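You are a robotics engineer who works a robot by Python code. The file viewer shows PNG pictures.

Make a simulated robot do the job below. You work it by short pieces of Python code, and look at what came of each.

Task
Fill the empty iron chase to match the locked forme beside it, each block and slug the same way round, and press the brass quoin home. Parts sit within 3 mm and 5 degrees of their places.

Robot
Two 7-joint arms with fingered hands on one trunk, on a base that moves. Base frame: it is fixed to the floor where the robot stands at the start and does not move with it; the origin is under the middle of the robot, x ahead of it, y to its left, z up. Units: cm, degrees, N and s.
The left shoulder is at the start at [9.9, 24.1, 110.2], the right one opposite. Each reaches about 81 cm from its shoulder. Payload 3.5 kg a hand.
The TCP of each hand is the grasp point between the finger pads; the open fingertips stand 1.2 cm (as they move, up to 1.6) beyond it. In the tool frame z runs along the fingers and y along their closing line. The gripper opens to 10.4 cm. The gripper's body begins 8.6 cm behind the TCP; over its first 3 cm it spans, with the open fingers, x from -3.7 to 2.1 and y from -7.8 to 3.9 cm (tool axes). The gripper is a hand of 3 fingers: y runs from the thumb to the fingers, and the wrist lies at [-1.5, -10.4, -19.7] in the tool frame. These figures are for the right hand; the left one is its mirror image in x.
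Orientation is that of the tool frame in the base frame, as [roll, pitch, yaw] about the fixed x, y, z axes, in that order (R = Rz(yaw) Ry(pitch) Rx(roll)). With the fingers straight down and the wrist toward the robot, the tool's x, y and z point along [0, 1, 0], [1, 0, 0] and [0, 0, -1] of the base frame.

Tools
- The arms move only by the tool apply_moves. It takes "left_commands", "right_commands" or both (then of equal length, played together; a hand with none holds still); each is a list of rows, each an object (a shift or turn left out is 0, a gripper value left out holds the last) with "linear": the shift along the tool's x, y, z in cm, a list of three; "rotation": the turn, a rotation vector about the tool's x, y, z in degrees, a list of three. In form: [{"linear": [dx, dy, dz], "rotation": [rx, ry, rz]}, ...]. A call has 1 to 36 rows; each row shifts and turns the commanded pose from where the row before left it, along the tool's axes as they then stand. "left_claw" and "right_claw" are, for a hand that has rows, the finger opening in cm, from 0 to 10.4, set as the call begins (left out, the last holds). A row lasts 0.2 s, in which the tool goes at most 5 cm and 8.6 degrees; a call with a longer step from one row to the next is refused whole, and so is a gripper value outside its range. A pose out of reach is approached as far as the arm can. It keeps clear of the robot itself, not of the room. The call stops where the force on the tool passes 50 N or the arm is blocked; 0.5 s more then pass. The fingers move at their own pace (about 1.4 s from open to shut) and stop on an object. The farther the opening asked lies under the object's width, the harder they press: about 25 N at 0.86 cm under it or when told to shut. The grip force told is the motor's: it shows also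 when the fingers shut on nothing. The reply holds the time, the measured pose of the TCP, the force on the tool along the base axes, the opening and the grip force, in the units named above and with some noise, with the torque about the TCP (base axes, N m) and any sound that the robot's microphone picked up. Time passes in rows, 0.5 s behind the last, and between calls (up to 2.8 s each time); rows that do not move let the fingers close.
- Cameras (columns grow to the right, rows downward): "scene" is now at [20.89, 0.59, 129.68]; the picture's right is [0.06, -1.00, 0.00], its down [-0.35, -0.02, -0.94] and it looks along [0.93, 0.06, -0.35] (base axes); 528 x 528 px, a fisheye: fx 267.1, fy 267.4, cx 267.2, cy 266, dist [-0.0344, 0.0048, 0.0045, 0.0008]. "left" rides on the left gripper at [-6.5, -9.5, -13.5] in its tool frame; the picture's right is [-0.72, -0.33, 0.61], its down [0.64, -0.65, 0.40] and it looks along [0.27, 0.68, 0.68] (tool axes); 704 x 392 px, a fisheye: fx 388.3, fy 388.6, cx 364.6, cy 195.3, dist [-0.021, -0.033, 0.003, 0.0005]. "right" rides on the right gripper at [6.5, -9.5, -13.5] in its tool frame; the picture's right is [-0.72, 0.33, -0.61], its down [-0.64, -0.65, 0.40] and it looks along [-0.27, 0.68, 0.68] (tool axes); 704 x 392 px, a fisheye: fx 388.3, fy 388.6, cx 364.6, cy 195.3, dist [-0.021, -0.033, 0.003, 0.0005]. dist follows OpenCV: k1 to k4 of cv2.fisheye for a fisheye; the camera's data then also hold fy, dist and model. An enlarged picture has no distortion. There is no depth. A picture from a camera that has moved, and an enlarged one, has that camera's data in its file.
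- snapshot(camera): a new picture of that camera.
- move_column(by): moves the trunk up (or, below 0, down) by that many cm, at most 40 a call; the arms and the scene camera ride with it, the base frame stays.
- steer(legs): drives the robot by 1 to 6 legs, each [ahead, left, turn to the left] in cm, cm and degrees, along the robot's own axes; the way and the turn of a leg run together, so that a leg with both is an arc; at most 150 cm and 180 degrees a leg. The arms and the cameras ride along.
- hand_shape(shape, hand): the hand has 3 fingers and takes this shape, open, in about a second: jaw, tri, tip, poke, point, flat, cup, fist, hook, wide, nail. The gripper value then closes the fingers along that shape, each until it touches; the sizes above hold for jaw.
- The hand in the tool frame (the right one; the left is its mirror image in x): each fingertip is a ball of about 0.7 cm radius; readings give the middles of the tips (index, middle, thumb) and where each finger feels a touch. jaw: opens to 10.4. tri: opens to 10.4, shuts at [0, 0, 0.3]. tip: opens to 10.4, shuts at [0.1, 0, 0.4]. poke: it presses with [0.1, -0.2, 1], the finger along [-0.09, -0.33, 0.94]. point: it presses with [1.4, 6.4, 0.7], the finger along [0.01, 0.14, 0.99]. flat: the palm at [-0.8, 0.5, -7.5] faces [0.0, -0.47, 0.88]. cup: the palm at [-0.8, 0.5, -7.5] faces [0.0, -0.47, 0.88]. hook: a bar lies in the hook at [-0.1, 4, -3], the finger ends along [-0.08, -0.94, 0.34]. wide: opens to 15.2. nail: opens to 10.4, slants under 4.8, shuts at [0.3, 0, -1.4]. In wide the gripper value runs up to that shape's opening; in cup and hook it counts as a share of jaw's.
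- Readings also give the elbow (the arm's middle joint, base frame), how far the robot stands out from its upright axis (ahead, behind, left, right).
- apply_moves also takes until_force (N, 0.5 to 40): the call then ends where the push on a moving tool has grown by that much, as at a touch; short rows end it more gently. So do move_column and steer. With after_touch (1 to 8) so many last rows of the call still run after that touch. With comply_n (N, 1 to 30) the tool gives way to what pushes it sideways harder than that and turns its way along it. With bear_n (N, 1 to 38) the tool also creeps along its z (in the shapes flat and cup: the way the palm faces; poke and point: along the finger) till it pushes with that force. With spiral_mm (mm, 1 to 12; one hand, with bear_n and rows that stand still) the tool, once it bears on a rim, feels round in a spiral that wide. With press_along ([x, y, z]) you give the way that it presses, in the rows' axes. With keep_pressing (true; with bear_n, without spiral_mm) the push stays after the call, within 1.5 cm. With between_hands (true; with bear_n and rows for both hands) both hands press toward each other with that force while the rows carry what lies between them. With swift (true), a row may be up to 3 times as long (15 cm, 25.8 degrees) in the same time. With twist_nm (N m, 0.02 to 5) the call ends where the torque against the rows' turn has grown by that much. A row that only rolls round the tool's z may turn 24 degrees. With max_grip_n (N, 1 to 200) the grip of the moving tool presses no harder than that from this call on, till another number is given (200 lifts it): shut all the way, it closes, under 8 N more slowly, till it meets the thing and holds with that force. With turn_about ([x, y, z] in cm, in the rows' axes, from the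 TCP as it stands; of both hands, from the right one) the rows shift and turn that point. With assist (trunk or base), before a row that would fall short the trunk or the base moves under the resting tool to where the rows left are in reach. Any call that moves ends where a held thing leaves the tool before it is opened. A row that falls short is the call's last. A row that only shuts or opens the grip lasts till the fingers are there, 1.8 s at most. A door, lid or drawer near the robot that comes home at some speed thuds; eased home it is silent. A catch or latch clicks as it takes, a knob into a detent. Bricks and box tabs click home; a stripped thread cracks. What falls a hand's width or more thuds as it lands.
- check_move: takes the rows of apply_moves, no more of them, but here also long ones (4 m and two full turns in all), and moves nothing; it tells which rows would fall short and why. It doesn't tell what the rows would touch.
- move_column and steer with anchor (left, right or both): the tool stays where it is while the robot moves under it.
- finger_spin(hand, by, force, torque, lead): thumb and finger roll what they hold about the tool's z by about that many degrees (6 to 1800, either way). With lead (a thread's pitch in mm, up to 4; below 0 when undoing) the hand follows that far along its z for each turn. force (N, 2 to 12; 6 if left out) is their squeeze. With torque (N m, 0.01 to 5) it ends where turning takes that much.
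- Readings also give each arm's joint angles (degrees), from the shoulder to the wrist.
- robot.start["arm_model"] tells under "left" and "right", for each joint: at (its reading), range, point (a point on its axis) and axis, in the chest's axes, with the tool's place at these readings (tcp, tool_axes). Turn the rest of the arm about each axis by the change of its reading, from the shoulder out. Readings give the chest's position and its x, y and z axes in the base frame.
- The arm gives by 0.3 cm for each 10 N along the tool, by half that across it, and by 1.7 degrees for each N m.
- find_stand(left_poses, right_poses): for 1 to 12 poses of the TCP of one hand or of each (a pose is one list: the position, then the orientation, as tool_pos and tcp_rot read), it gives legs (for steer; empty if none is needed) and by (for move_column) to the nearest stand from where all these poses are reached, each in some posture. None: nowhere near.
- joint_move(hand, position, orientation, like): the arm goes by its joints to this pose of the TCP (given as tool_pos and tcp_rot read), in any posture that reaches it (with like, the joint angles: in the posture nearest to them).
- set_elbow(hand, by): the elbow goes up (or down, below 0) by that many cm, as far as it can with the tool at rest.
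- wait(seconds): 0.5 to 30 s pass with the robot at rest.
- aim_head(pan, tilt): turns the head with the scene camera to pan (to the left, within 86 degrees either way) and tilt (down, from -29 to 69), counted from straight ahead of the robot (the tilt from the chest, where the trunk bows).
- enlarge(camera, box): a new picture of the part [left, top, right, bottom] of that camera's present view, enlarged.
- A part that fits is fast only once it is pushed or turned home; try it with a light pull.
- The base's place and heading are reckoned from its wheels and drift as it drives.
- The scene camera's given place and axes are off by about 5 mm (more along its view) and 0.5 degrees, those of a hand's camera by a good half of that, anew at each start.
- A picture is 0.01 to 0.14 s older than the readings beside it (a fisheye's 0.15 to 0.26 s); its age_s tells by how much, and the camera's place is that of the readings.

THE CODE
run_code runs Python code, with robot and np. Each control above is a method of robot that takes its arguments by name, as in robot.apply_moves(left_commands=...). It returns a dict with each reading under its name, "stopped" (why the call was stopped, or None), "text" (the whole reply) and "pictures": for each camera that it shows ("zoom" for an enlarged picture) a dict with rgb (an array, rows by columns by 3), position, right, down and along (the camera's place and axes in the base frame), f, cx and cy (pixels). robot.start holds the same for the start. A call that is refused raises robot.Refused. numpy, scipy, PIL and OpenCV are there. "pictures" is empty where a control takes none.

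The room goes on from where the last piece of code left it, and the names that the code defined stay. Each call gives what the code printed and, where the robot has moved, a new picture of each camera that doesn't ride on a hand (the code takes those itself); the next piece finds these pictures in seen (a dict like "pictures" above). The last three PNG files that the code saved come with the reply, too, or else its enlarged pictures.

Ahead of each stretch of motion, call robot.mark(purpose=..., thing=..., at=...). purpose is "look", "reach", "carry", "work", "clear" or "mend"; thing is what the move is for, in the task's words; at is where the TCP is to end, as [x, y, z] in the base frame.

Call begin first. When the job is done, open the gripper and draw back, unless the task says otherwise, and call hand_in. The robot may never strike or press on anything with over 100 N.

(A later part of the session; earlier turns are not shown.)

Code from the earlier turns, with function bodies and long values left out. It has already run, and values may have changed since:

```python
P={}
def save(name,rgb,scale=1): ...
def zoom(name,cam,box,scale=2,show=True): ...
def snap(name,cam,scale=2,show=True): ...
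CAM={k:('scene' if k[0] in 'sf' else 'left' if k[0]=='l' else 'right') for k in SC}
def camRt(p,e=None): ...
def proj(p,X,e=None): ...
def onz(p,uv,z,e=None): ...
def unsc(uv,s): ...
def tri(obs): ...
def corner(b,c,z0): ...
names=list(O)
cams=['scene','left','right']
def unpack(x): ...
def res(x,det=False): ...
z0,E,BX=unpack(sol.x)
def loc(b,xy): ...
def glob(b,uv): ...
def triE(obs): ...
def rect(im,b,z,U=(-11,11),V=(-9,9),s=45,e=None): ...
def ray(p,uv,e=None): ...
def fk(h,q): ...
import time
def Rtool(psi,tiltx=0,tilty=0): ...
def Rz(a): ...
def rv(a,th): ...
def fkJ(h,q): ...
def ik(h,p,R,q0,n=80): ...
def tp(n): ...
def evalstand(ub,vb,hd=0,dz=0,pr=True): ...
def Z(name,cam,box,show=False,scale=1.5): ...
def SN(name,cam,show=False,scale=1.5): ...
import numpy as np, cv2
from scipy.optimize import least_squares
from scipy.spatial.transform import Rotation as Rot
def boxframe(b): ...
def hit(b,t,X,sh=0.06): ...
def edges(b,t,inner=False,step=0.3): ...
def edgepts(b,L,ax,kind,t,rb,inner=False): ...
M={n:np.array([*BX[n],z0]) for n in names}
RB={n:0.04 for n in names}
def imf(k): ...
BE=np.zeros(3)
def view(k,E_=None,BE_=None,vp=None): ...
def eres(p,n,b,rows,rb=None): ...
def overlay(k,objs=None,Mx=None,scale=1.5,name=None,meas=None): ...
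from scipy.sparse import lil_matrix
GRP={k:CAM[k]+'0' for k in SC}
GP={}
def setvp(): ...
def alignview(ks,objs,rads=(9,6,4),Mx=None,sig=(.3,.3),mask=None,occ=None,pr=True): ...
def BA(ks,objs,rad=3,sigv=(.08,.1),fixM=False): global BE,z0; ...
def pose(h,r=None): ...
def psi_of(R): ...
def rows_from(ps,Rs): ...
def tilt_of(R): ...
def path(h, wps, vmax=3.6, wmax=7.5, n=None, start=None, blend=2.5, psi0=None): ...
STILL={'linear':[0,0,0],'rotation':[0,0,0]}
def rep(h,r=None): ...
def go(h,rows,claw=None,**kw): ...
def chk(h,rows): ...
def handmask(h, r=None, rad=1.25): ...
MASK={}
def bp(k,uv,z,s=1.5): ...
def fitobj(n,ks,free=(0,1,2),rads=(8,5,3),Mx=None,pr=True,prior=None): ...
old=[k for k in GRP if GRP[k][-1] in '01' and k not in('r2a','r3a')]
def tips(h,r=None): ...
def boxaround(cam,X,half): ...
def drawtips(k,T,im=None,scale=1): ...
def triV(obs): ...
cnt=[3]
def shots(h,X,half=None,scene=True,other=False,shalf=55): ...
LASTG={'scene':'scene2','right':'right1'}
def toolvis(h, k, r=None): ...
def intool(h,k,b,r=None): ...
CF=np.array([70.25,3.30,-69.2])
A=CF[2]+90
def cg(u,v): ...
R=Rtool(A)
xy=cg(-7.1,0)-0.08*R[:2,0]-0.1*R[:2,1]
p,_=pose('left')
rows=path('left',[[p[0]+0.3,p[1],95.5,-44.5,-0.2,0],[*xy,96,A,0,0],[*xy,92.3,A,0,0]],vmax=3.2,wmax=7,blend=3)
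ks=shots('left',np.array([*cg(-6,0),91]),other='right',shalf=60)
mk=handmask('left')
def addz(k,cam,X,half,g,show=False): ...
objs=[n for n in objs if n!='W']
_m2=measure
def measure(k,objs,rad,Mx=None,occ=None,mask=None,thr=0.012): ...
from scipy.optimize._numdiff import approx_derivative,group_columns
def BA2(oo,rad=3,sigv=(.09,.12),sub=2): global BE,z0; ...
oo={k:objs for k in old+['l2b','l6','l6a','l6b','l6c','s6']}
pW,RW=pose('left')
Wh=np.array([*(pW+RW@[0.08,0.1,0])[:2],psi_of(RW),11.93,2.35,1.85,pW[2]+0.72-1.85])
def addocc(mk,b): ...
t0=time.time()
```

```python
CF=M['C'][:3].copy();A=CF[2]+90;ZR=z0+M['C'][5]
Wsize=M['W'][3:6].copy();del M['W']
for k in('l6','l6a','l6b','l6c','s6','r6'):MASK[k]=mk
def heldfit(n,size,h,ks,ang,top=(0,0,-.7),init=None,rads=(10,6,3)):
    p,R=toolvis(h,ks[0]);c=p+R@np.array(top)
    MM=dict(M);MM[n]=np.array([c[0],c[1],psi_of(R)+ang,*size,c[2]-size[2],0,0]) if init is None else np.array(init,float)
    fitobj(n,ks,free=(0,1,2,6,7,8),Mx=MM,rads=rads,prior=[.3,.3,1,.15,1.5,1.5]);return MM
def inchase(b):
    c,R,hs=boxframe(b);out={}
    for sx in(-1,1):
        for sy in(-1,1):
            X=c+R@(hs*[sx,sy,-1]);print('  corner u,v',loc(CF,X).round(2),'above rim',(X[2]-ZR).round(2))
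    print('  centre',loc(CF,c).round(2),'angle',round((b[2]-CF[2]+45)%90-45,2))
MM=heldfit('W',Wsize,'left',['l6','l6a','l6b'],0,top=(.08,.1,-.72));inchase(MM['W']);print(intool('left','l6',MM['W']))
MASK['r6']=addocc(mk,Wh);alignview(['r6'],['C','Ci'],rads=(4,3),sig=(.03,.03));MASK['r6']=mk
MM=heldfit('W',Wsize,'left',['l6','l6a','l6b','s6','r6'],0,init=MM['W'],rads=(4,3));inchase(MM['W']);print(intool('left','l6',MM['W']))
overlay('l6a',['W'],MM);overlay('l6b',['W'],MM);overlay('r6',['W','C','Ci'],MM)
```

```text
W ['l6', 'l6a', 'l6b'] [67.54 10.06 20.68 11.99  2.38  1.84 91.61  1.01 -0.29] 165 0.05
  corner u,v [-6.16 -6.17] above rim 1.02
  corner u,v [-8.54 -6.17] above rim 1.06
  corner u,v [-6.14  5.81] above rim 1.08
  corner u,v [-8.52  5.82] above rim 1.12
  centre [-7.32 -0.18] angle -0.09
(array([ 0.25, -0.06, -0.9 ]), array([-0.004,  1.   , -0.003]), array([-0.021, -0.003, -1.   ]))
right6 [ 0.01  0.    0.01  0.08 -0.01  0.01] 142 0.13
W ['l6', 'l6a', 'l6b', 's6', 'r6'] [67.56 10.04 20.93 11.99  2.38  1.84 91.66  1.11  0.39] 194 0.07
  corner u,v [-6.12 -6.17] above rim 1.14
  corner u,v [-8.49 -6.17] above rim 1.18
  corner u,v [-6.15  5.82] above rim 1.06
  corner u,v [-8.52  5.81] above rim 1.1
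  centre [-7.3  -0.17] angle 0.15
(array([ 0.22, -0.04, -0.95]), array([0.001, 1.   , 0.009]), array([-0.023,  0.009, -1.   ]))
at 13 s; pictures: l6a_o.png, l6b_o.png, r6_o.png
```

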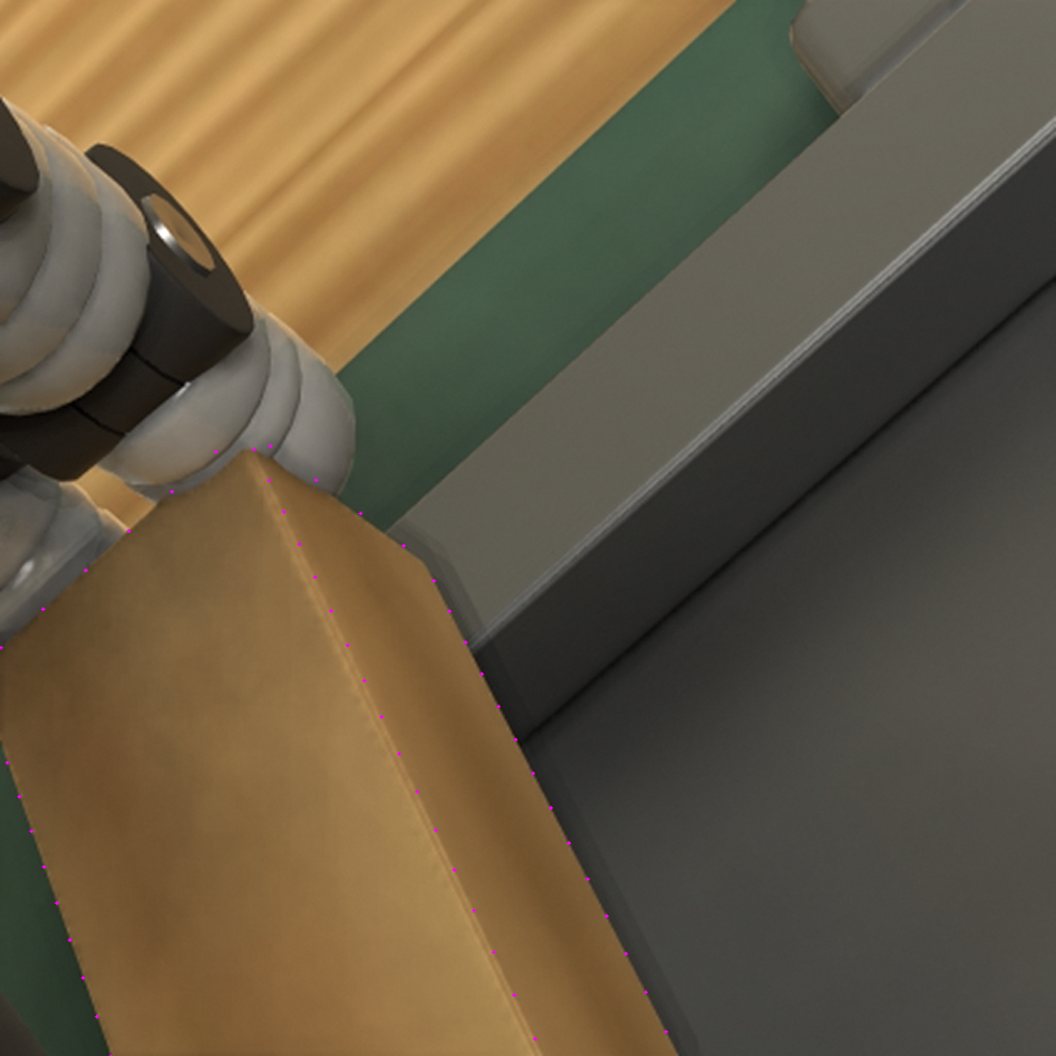

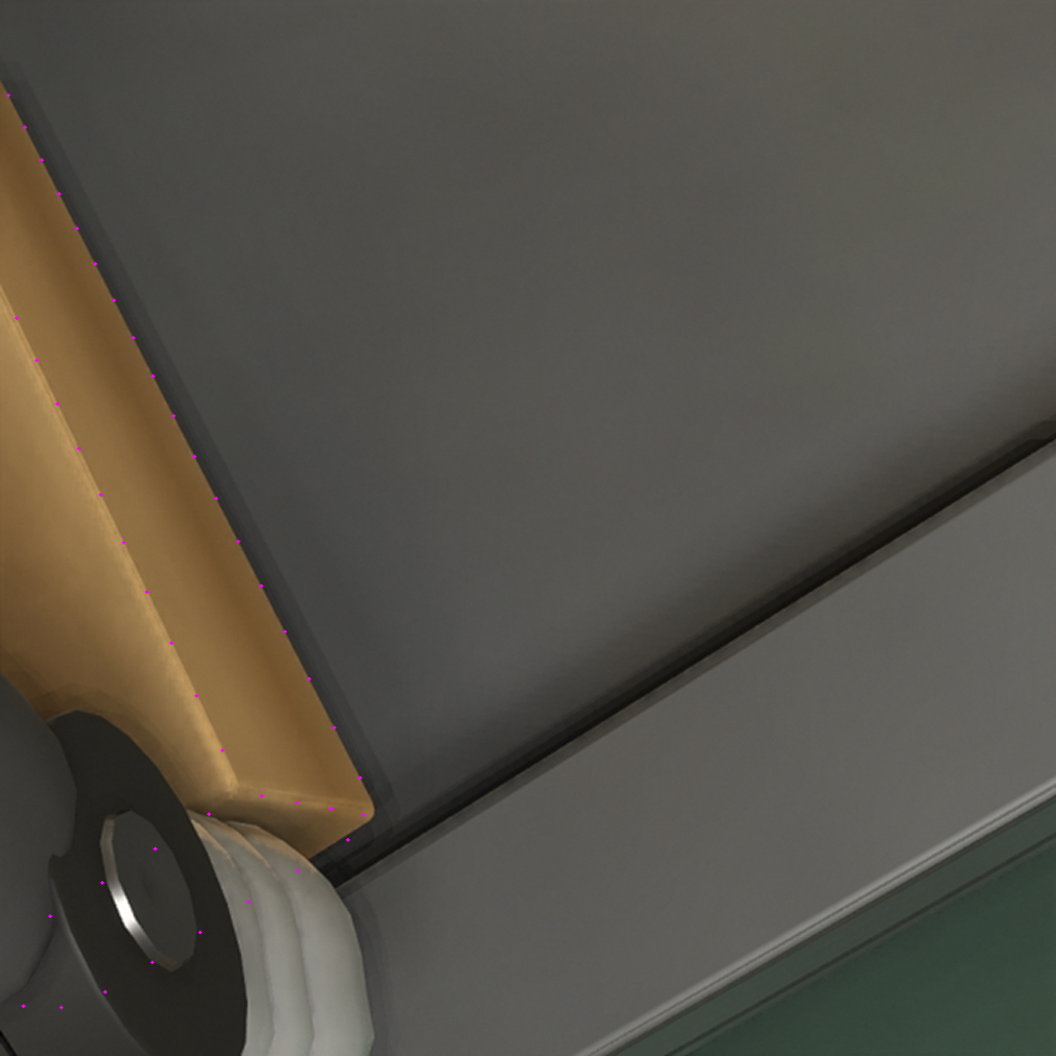

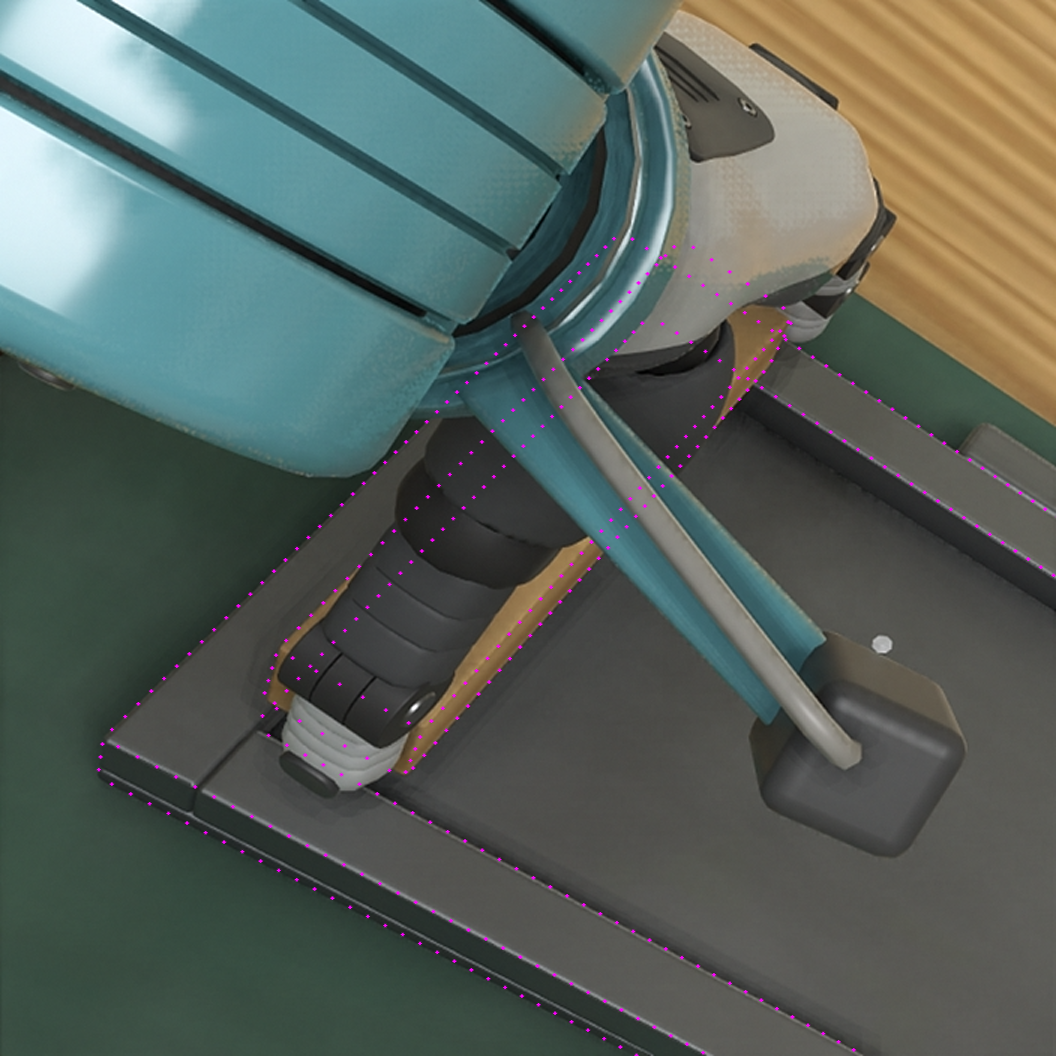

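```python
def uvz(du,dv,dz):
    t=np.radians(CF[2]);return np.array([du*np.cos(t)-dv*np.sin(t),du*np.sin(t)+dv*np.cos(t),dz])
def relrows(h,steps):
    # steps: (du,dv,dz[,rx,ry,rz tool deg]) one row each, in the chase's axes
    p,R=pose(h);rows=[]
    for s in steps:
        w=np.array(s[3:6] if len(s)>3 else [0,0,0],float)
        rows.append({'linear':[float(v) for v in R.T@uvz(*s[:3])],'rotation':[float(v) for v in w]});R=R@Rot.from_rotvec(np.radians(w)).as_matrix()
    return rows
def split(s,n): return [np.array(s,float)/n]*n
go('left',relrows('left',split([0.1,0.14,-0.8],3)))
def look(h,pts,scene=True,other=None,sX=None):
    global mk
    cnt[0]+=1;i=cnt[0];mk=handmask(h);ks=[]
    for j,(X,half) in enumerate(pts):
        k=f'{h[0]}{i}{"abcdef"[j]}';addz(k,h,X,half,h+str(i));ks.append(k)
    GP[h+str(i)]=GP.get(LASTG.get(h),np.zeros(6)).copy();LASTG[h]=h+str(i)
    for cam in (['scene'] if scene else [])+([other] if other else []):
        k=cam[0]+str(i);GP[cam+str(i)]=GP.get(LASTG.get(cam),np.zeros(6)).copy();LASTG[cam]=cam+str(i);addz(k,cam,sX if sX is not None else pts[0][0],60,cam+str(i));ks.append(k)
    setvp();return ks
ks=look('left',[([*cg(-4,0),90.8],195),([*cg(-5.5,6),90.8],60),([*cg(-5.5,-6),90.8],70),([*cg(6,2),90.5],150)],other='right',sX=[*cg(-6,0),90.8]);print(ks)
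Wh=MM['W'].copy();Wh[6]-=0.8
for k in ks:MASK[k]=addocc(mk,Wh)
alignview(ks[:4],objs,rads=(12,6,3),sig=(.1,.06));alignview([ks[4]],objs,rads=(4,3),sig=(.03,.03));alignview([ks[5]],['C','Ci'],rads=(4,3),sig=(.03,.03))
for k in ks:MASK[k]=mk
MM=heldfit('W',Wsize,'left',ks[:3]+ks[4:],0,top=(.2,-.05,-.85));inchase(MM['W']);print(intool('left',ks[0],MM['W']))
overlay(ks[1],['W','C','Ci'],MM);overlay(ks[2],['W','C','Ci'],MM);overlay(ks[5],['W','C','Ci'],MM)
```

```text
left t 13.9 stop None pos [67.87  9.8  91.63] psi 20.9 tilt [-0.2 -0.4] F [0.6, 0.2, -0.9] T [0.02, 0.02, 0.02] open 12.27 grip 11.8 
  tips [[-0.59, 6.63, -0.31], [1.1, 6.55, -0.16], [0.03, -6.42, -0.17]] q [99.3, 25.9, -83.7, 108.7, 51.2, -95.1, 88.2]
  | left_touch: [[-0.65, 6.06, -0.86], [1.05, 6.07, -0.1], [-0.07, -5.87, -0.73]]
  | left joints allow a turn about the tool's z of: [170.0, -130.0]
['l7a', 'l7b', 'l7c', 'l7d', 's7', 'r7']
left7 [-0.07 -0.02  0.04  0.12 -0.14 -0.09] 638 0.18
scene7 [-0.   -0.    0.01  0.01 -0.   -0.02] 410 0.19
right7 [ 0.02  0.01  0.    0.1  -0.01  0.  ] 142 0.12
W ['l7a', 'l7b', 'l7c', 's7', 'r7'] [67.65 10.01 21.14 11.99  2.38  1.84 90.66  0.5   0.88] 205 0.12
  corner u,v [-6.03 -6.1 ] above rim 0.2
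  corner u,v [-8.4  -6.11] above rim 0.23
  corner u,v [-6.1   5.88] above rim 0.02
  corner u,v [-8.48  5.87] above rim 0.04
  centre [-7.25 -0.1 ] angle 0.37
(array([ 0.22, -0.14, -0.88]), array([0.005, 1.   , 0.015]), array([-0.015,  0.015, -1.   ]))
at 14 s; pictures: scene, l7b_o.png, l7c_o.png, r7_o.png
```

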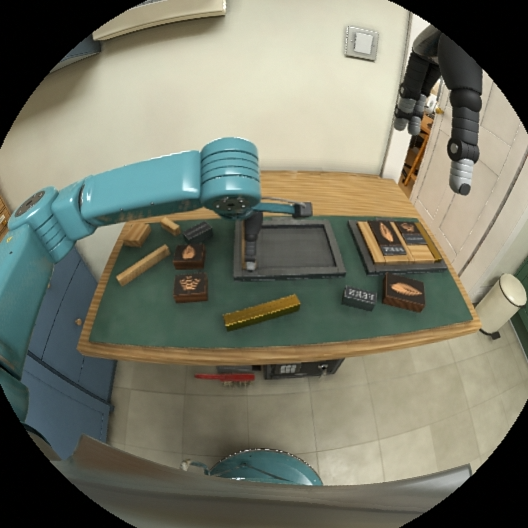

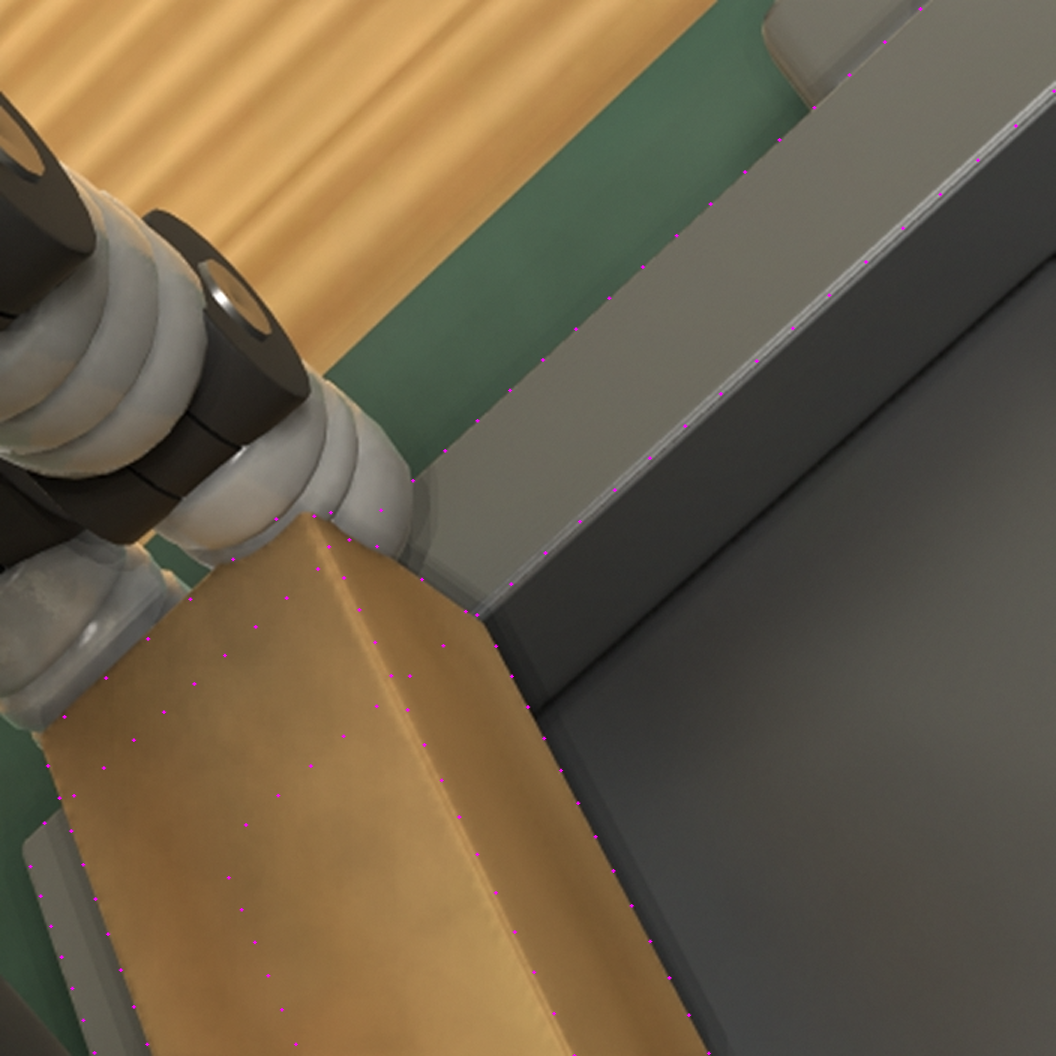

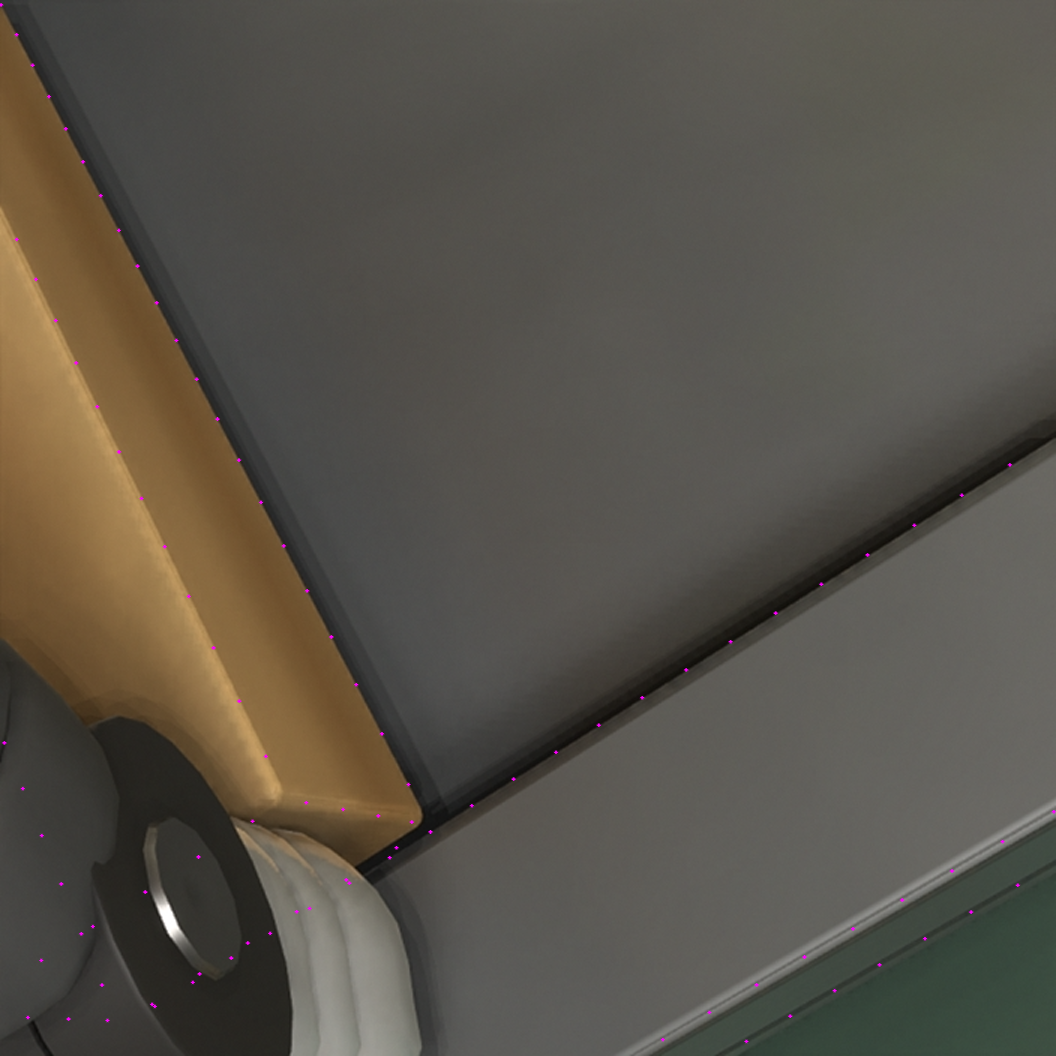

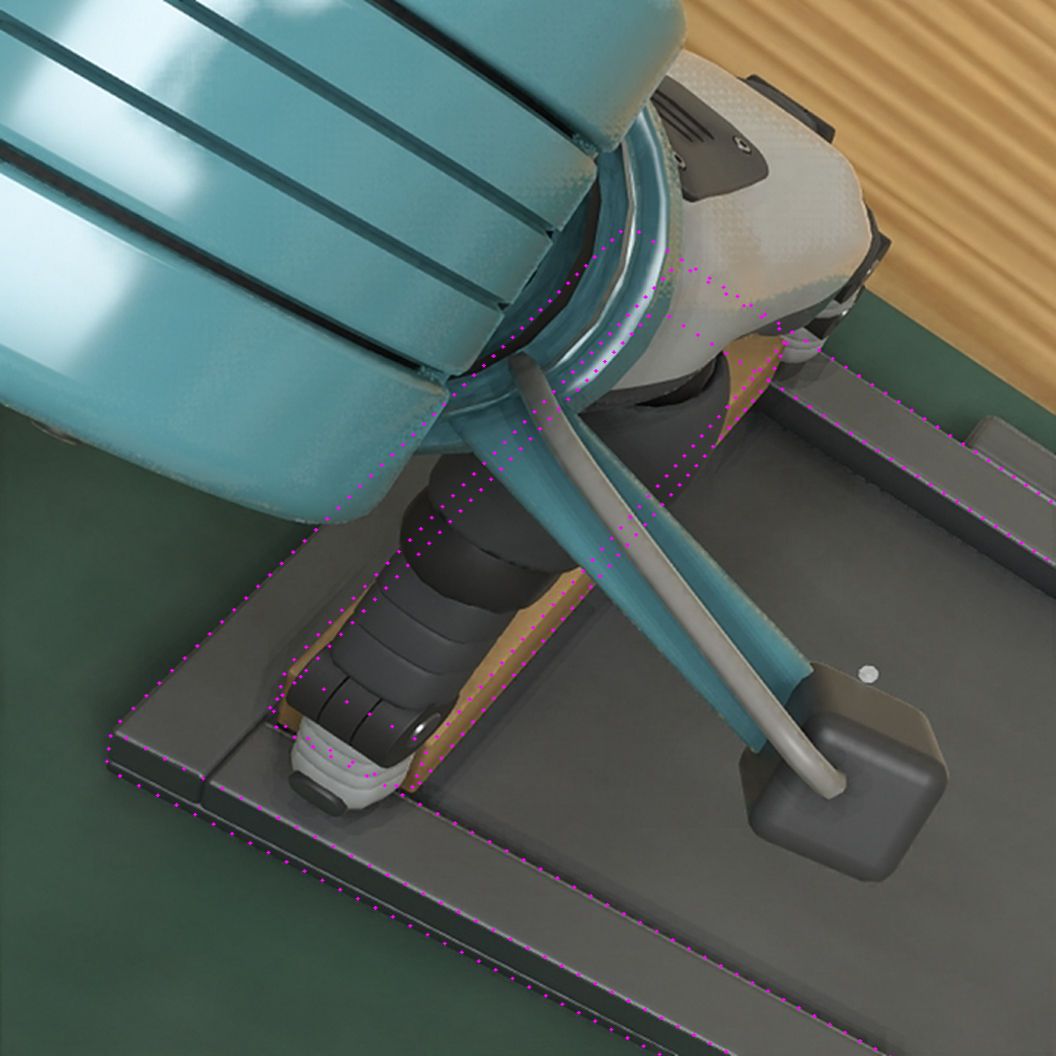

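```python
go('left',relrows('left',[[0,0.07,0],[0,0,-0.05]]+split([0,0,-0.9],7)),until_force=2.5)
def examine(h,n,size,ang,top,pts,other=None,sX=None,show=(1,2),scene=True,ob=None):
    global MM,ks
    ks=look(h,pts,scene=scene,other=other,sX=sX);hk=[k for k in ks if CAM[k]==h]
    p,R=pose(h);c=p+R@np.array(top);Wh=np.array([c[0],c[1],psi_of(R)+ang,*size,c[2]-size[2]])
    ob=ob or [o for o in M if o!='Rin' and o!=n]
    for k in ks:MASK[k]=addocc(mk,Wh)
    alignview(hk,ob,rads=(12,6,3),sig=(.1,.06))
    for k in ks[len(hk):]: alignview([k],ob,rads=(4,3),sig=(.03,.03))
    for k in ks:MASK[k]=mk
    MM=heldfit(n,size,h,ks,ang,top=top);inchase(MM[n]);print(intool(h,ks[0],MM[n]));print(ks)
    for i in show: overlay(ks[i],[n,'C','Ci'],MM,scale=2 if ks[i][0]=='s' else 1.5)
examine('left','W',Wsize,0,(.2,-.1,-.85),[([*cg(-4,0),90.8],195),([*cg(-5.5,6),90.8],60),([*cg(-5.5,-6),90.8],70),([*cg(6,2),90.5],150)],other='right',sX=[*cg(-6,0),90.8],show=(1,2,4))
```

```text
left t 15.8 stop stopped in row 7 (left hand): the force on the tool changed by as much as was asked; the commanded pose now lies on the row's line, as far along as the tool got pos [67.86  9.86 91.26] psi 20.6 tilt [-0.2 -0.4] F [0.7, 0.2, 0.5] T [0.01, -0.08, 0.02] open 12.14 grip 11.3 
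  tips [[-0.56, 6.52, -0.27], [1.1, 6.55, -0.16], [-0.01, -6.48, -0.26]] q [98.9, 26.0, -83.9, 108.7, 50.6, -94.8, 88.1]
  | left_touch: [[-0.78, 6.11, -0.66], [1.12, 6.31, 0.09], [0.02, -5.93, -0.7]]
  | left joints allow a turn about the tool's z of: [170.0, -130.0]
  | stopped in row 7 (left hand): the force on the tool changed by as much as was asked; the commanded pose now lies on the row's line, as far along as the tool got
left8 [ 0.01  0.14  0.1  -0.01 -0.02 -0.22] 618 0.19
scene8 [-0.   -0.    0.01  0.01 -0.01 -0.01] 403 0.22
right8 [ 0.    0.    0.07  0.07 -0.    0.  ] 141 0.13
W ['l8a', 'l8b', 'l8c', 'l8d', 's8', 'r8'] [67.73 10.05 21.06 11.99  2.38  1.84 90.19  2.14  0.87] 230 0.08
  corner u,v [-6.07 -6.01] above rim -0.3
  corner u,v [-8.45 -6.02] above rim -0.21
  corner u,v [-6.13  5.97] above rim -0.48
  corner u,v [-8.51  5.96] above rim -0.39
  centre [-7.25 -0.01] angle 0.28
(array([ 0.07, -0.01, -0.9 ]), array([0.011, 1.   , 0.017]), array([-0.042,  0.018, -0.999]))
['l8a', 'l8b', 'l8c', 'l8d', 's8', 'r8']
at 16 s; pictures: scene, l8b_o.png, l8c_o.png, s8_o.png
```

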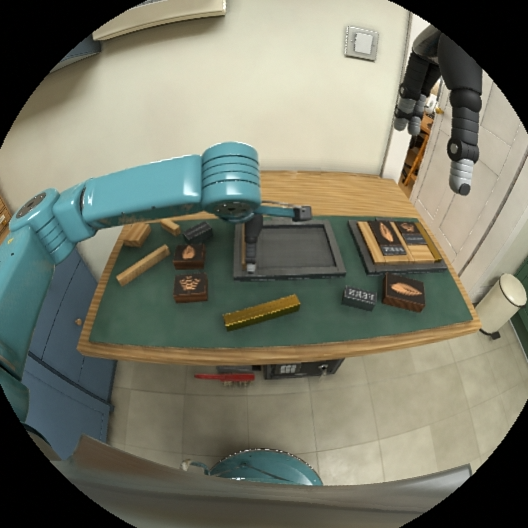

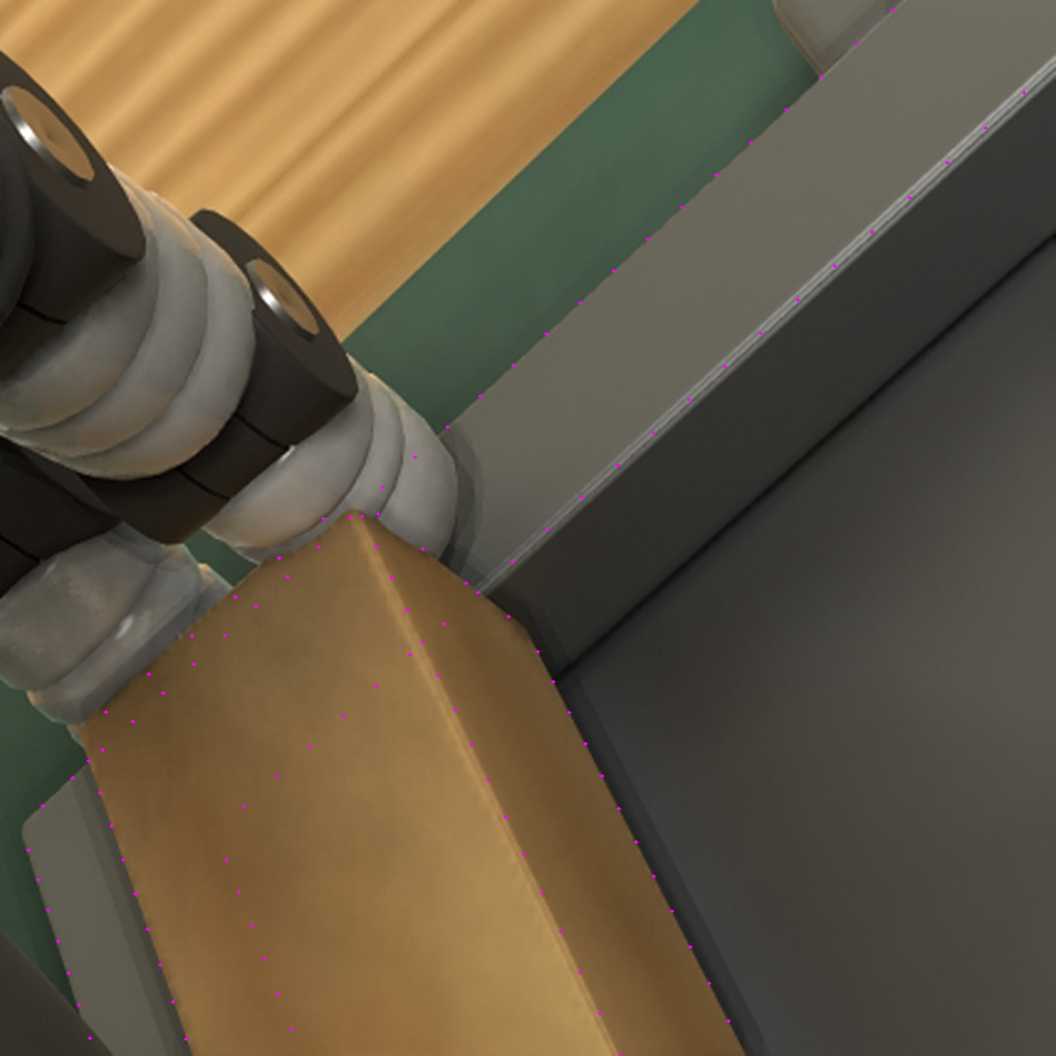

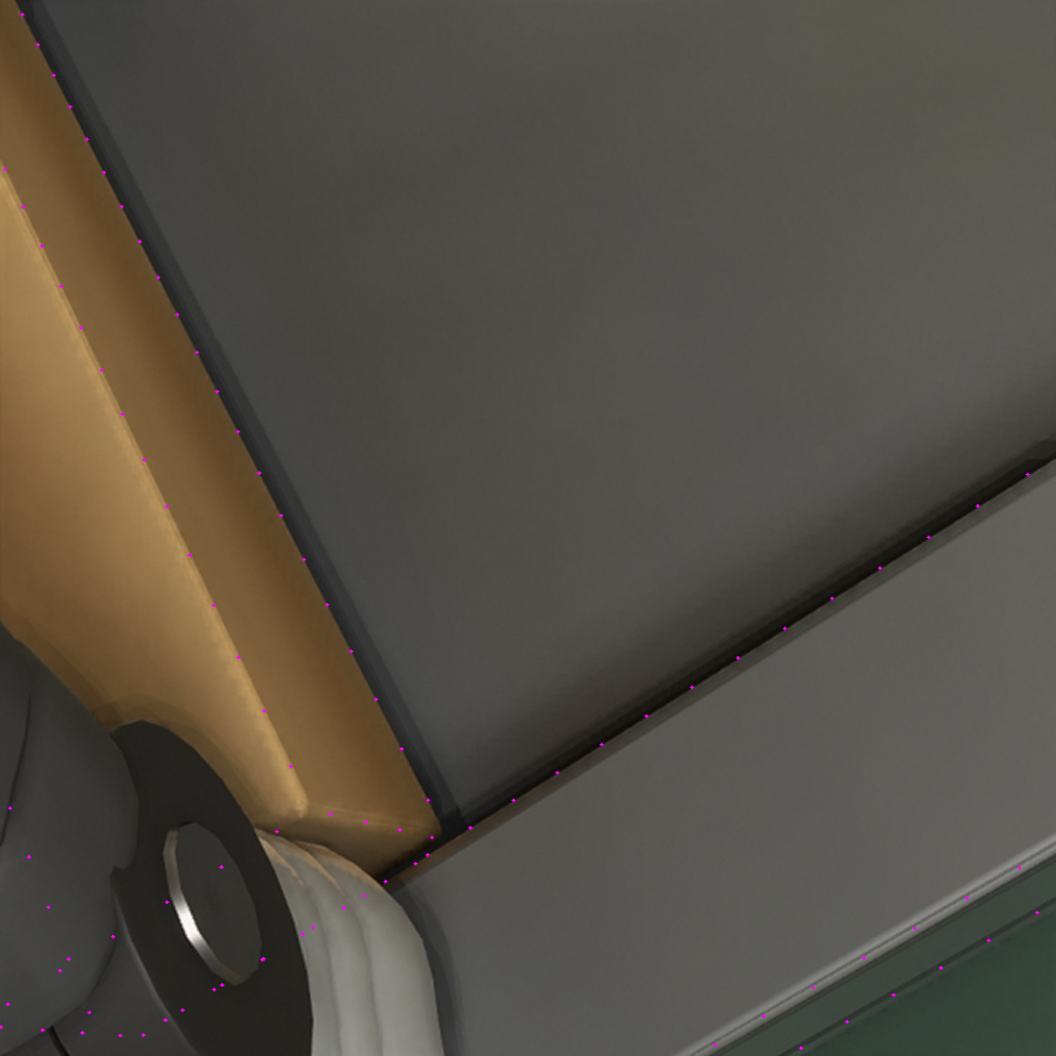

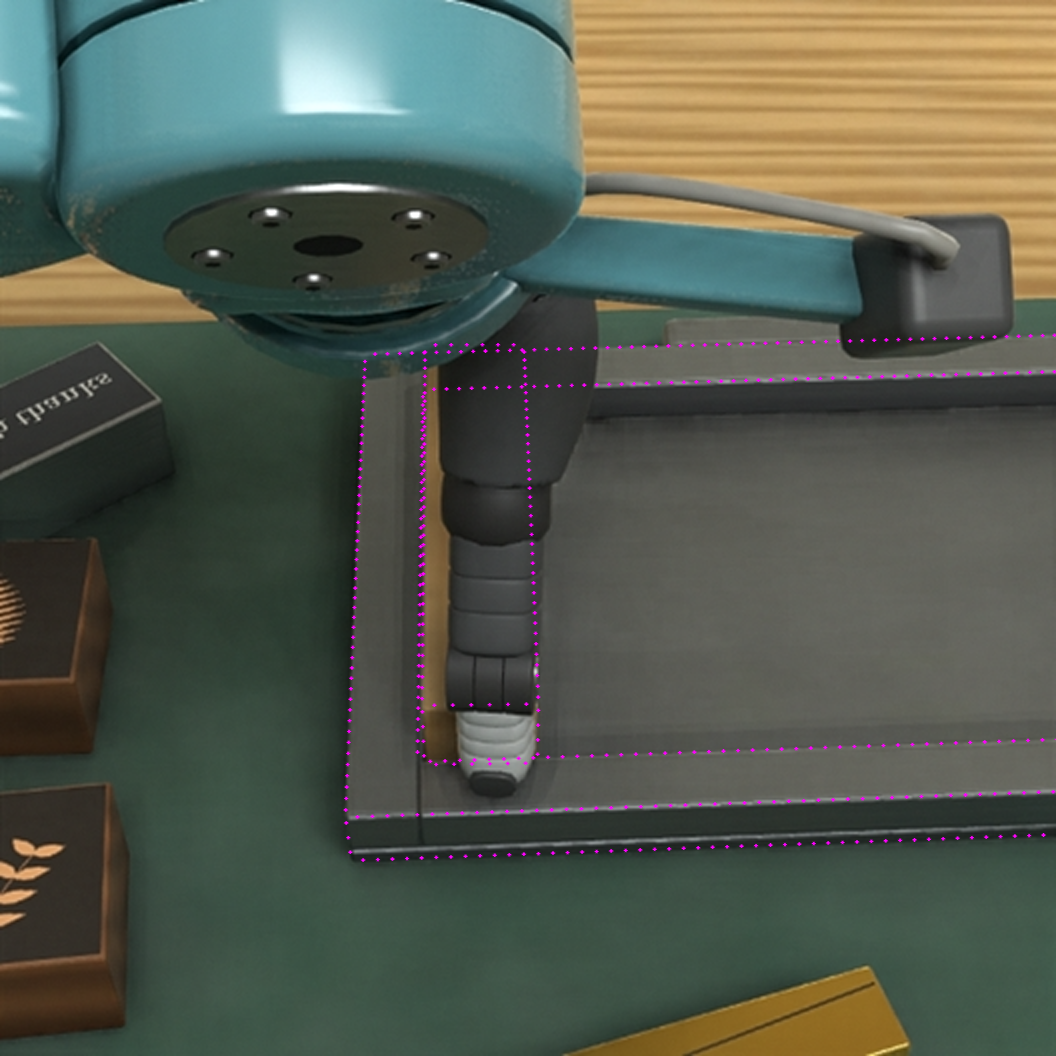

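```python
p,_=pose('left')
robot.mark(purpose='clear',thing='wide wooden furniture',at=[float(p[0]),float(p[1]),95.0])
go('left',[STILL],claw=13.0)
examine('left','W',Wsize,0,(.1,0,-.2),[([*cg(-4,0),90.8],195),([*cg(-5.5,6),90.8],60),([*cg(-5.5,-6),90.8],70),([*cg(6,2),90.5],150)],other='right',sX=[*cg(-6,0),90.8],show=(0,1,2))
```

```text
left t 17.1 stop None pos [67.86  9.86 91.24] psi 20.8 tilt [-0.2 -0.4] F [0.6, 0.2, 0.1] T [-0.03, 0.04, 0.01] open 12.9 grip 0.0 
  tips [[-0.63, 7.03, -0.55], [1.04, 7.12, -0.37], [0.05, -7.2, -0.44]] q [98.9, 26.0, -83.8, 108.6, 50.8, -94.7, 88.1]
  | left_mean force: [-0.15, -0.14, 0.38]
  | right_mean force: [-0.15, 0.07, -0.06]
  | left joints allow a turn about the tool's z of: [170.0, -130.0]
left9 [ 0.09  0.    0.14 -0.04  0.07 -0.14] 631 0.19
scene9 [-0.   -0.    0.02  0.01 -0.01 -0.01] 404 0.22
right9 [ 0.04  0.    0.01  0.1  -0.01  0.  ] 128 0.13
W ['l9a', 'l9b', 'l9c', 'l9d', 's9', 'r9'] [67.84 10.03 20.89 11.99  2.38  1.84 89.5   0.65  0.66] 291 0.08
  corner u,v [-6.01 -5.92] above rim -0.99
  corner u,v [-8.38 -5.92] above rim -0.96
  corner u,v [-6.03  6.07] above rim -1.12
  corner u,v [-8.41  6.06] above rim -1.1
  centre [-7.2   0.09] angle 0.12
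(array([ 0.17, -0.03, -0.23]), array([0.003, 1.   , 0.016]), array([-0.016,  0.016, -1.   ]))
['l9a', 'l9b', 'l9c', 'l9d', 's9', 'r9']
at 17 s; pictures: scene, l9a_o.png, l9b_o.png, l9c_o.png
```

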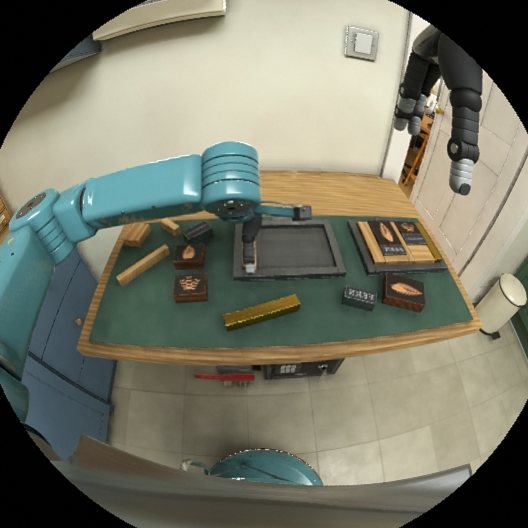

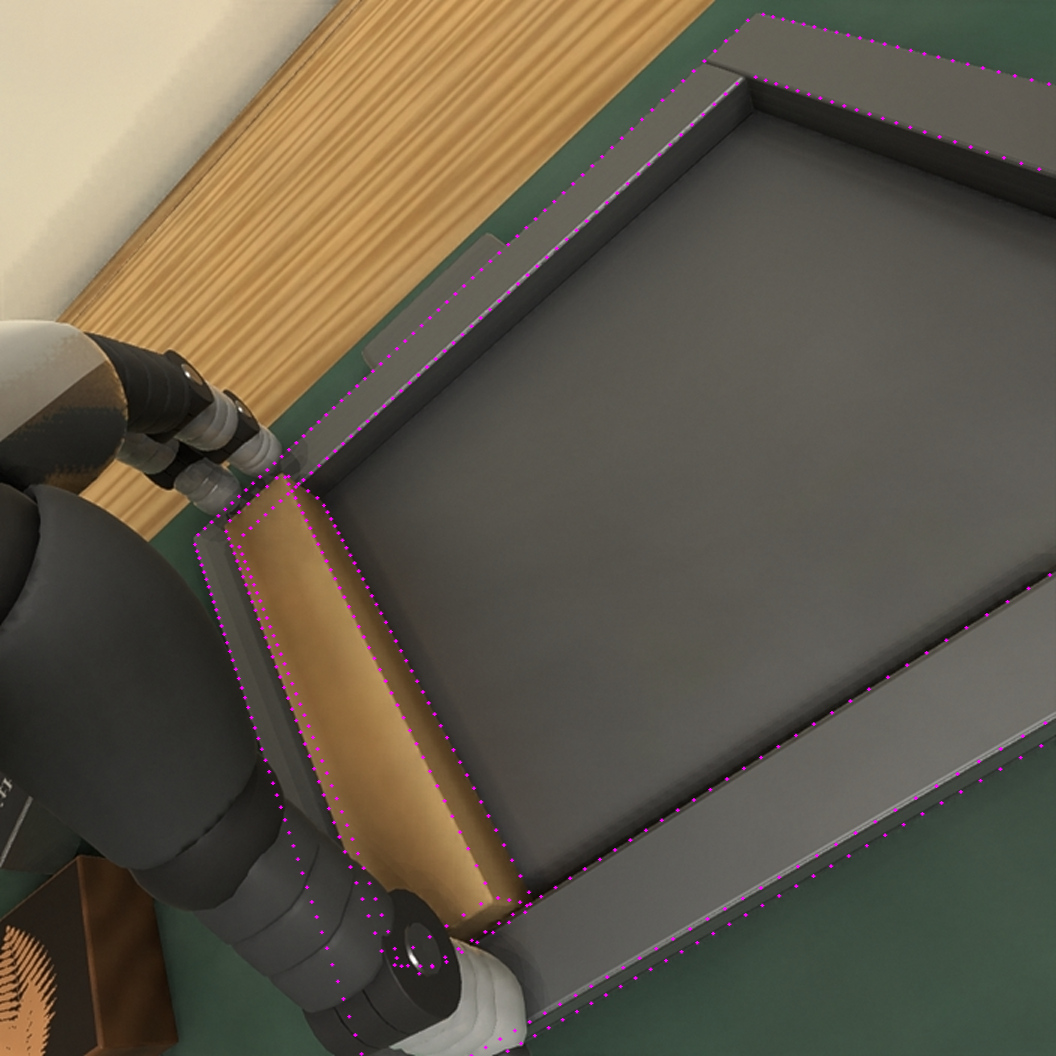

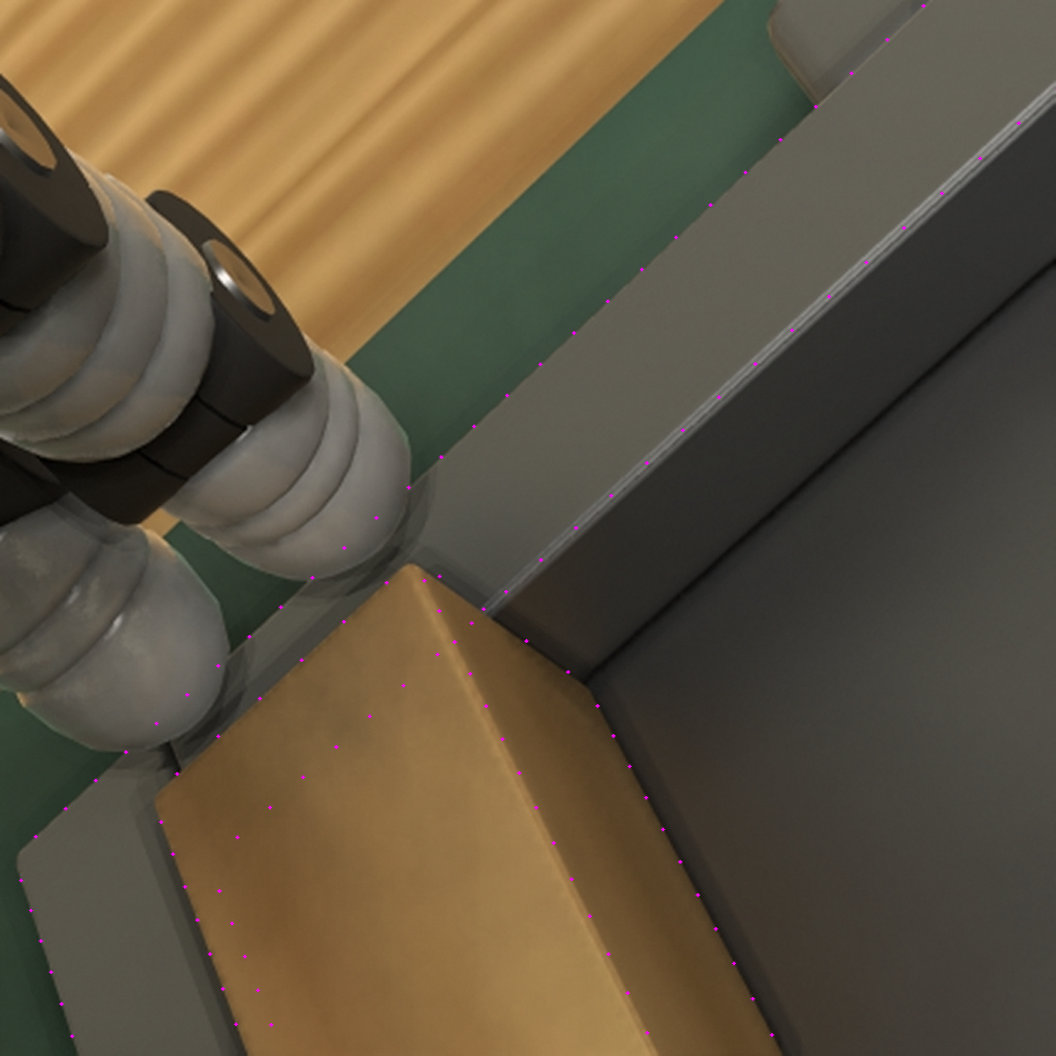

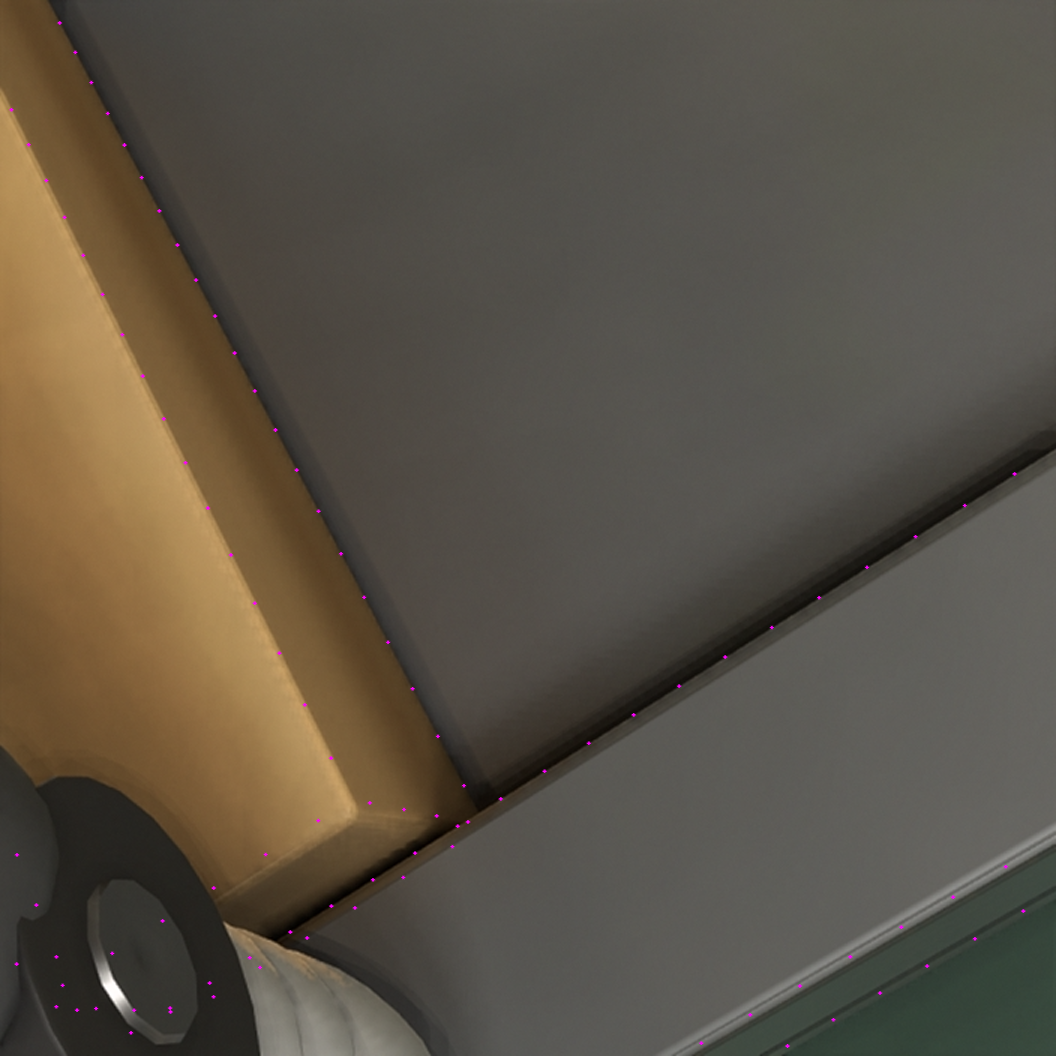

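```python
ZF=ZR-1.05
M['W']=np.array([*MM['W'][:6],ZF]);objs=[o for o in M if o!='Rin']
b=M['S'];ps=b[2]+90;p,R=pose('left')
rows=path('left',[[p[0],p[1],96,psi_of(R)],[b[0],b[1],96.5,ps],[b[0],b[1],95,ps]],vmax=3.4,blend=3);chk('left',rows)
robot.mark(purpose='reach',thing='short wooden furniture',at=[float(b[0]),float(b[1]),90.7])
go('left',rows)
def hover(h,n,show=True,half=170):
    global ks
    b=M[n];ks=look(h,[([b[0],b[1],90.5],half)]);ob=[o for o in M if o!='Rin']
    alignview(ks[:1],ob,rads=(12,6,3),sig=(.1,.08));alignview(ks[1:],ob,rads=(4,3),sig=(.03,.03))
    MM=dict(M);MM[n]=b.copy();fitobj(n,ks,Mx=MM,rads=(6,3));print('moved',(MM[n]-b)[:3].round(2))
    pv,Rv=toolvis(h,ks[0]);p,R=pose(h);print('vis-read',(pv-p).round(2),round(psi_of(Rv)-psi_of(R),2))
    if show: overlay(ks[0],ob);overlay(ks[1],ob,scale=2)
    return MM[n],pv-p
bS,off=hover('left','S')
```

```text
10 every row is in reach
left fingertips at the last pose, as now bent (base frame): [[75.1, 26.2, 95.5], [75.7, 27.8, 95.4], [61.9, 31.6, 95.6]]
left t 19.5 stop None pos [68.65 29.15 95.04] psi -19.6 tilt [0.1 0. ] F [-0.3, -0.5, 0.3] T [-0.02, 0.03, 0.03] open 13.13 grip 0.0 
  tips [[-0.67, 7.15, -0.59], [1.08, 7.17, -0.42], [0.02, -7.21, -0.62]] q [95.7, 56.1, -71.4, 95.1, 82.8, -66.3, 7.1]
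  | left joints allow a turn about the tool's z of: [90.0, -170.0]
left10 [ 0.02  0.05  0.02 -0.14 -0.02 -0.17] 296 0.2
scene10 [-0.04 -0.    0.04  0.   -0.01  0.01] 519 0.14
S ['l10a', 's10'] [  68.77   29.1  -109.54    5.55    1.55    1.85   89.08] 141 0.11
moved [ 0.  0. -0.]
vis-read [ 0.01 -0.   -0.03] -0.21
at 20 s; pictures: scene, l10a_o.png, s10_o.png
```

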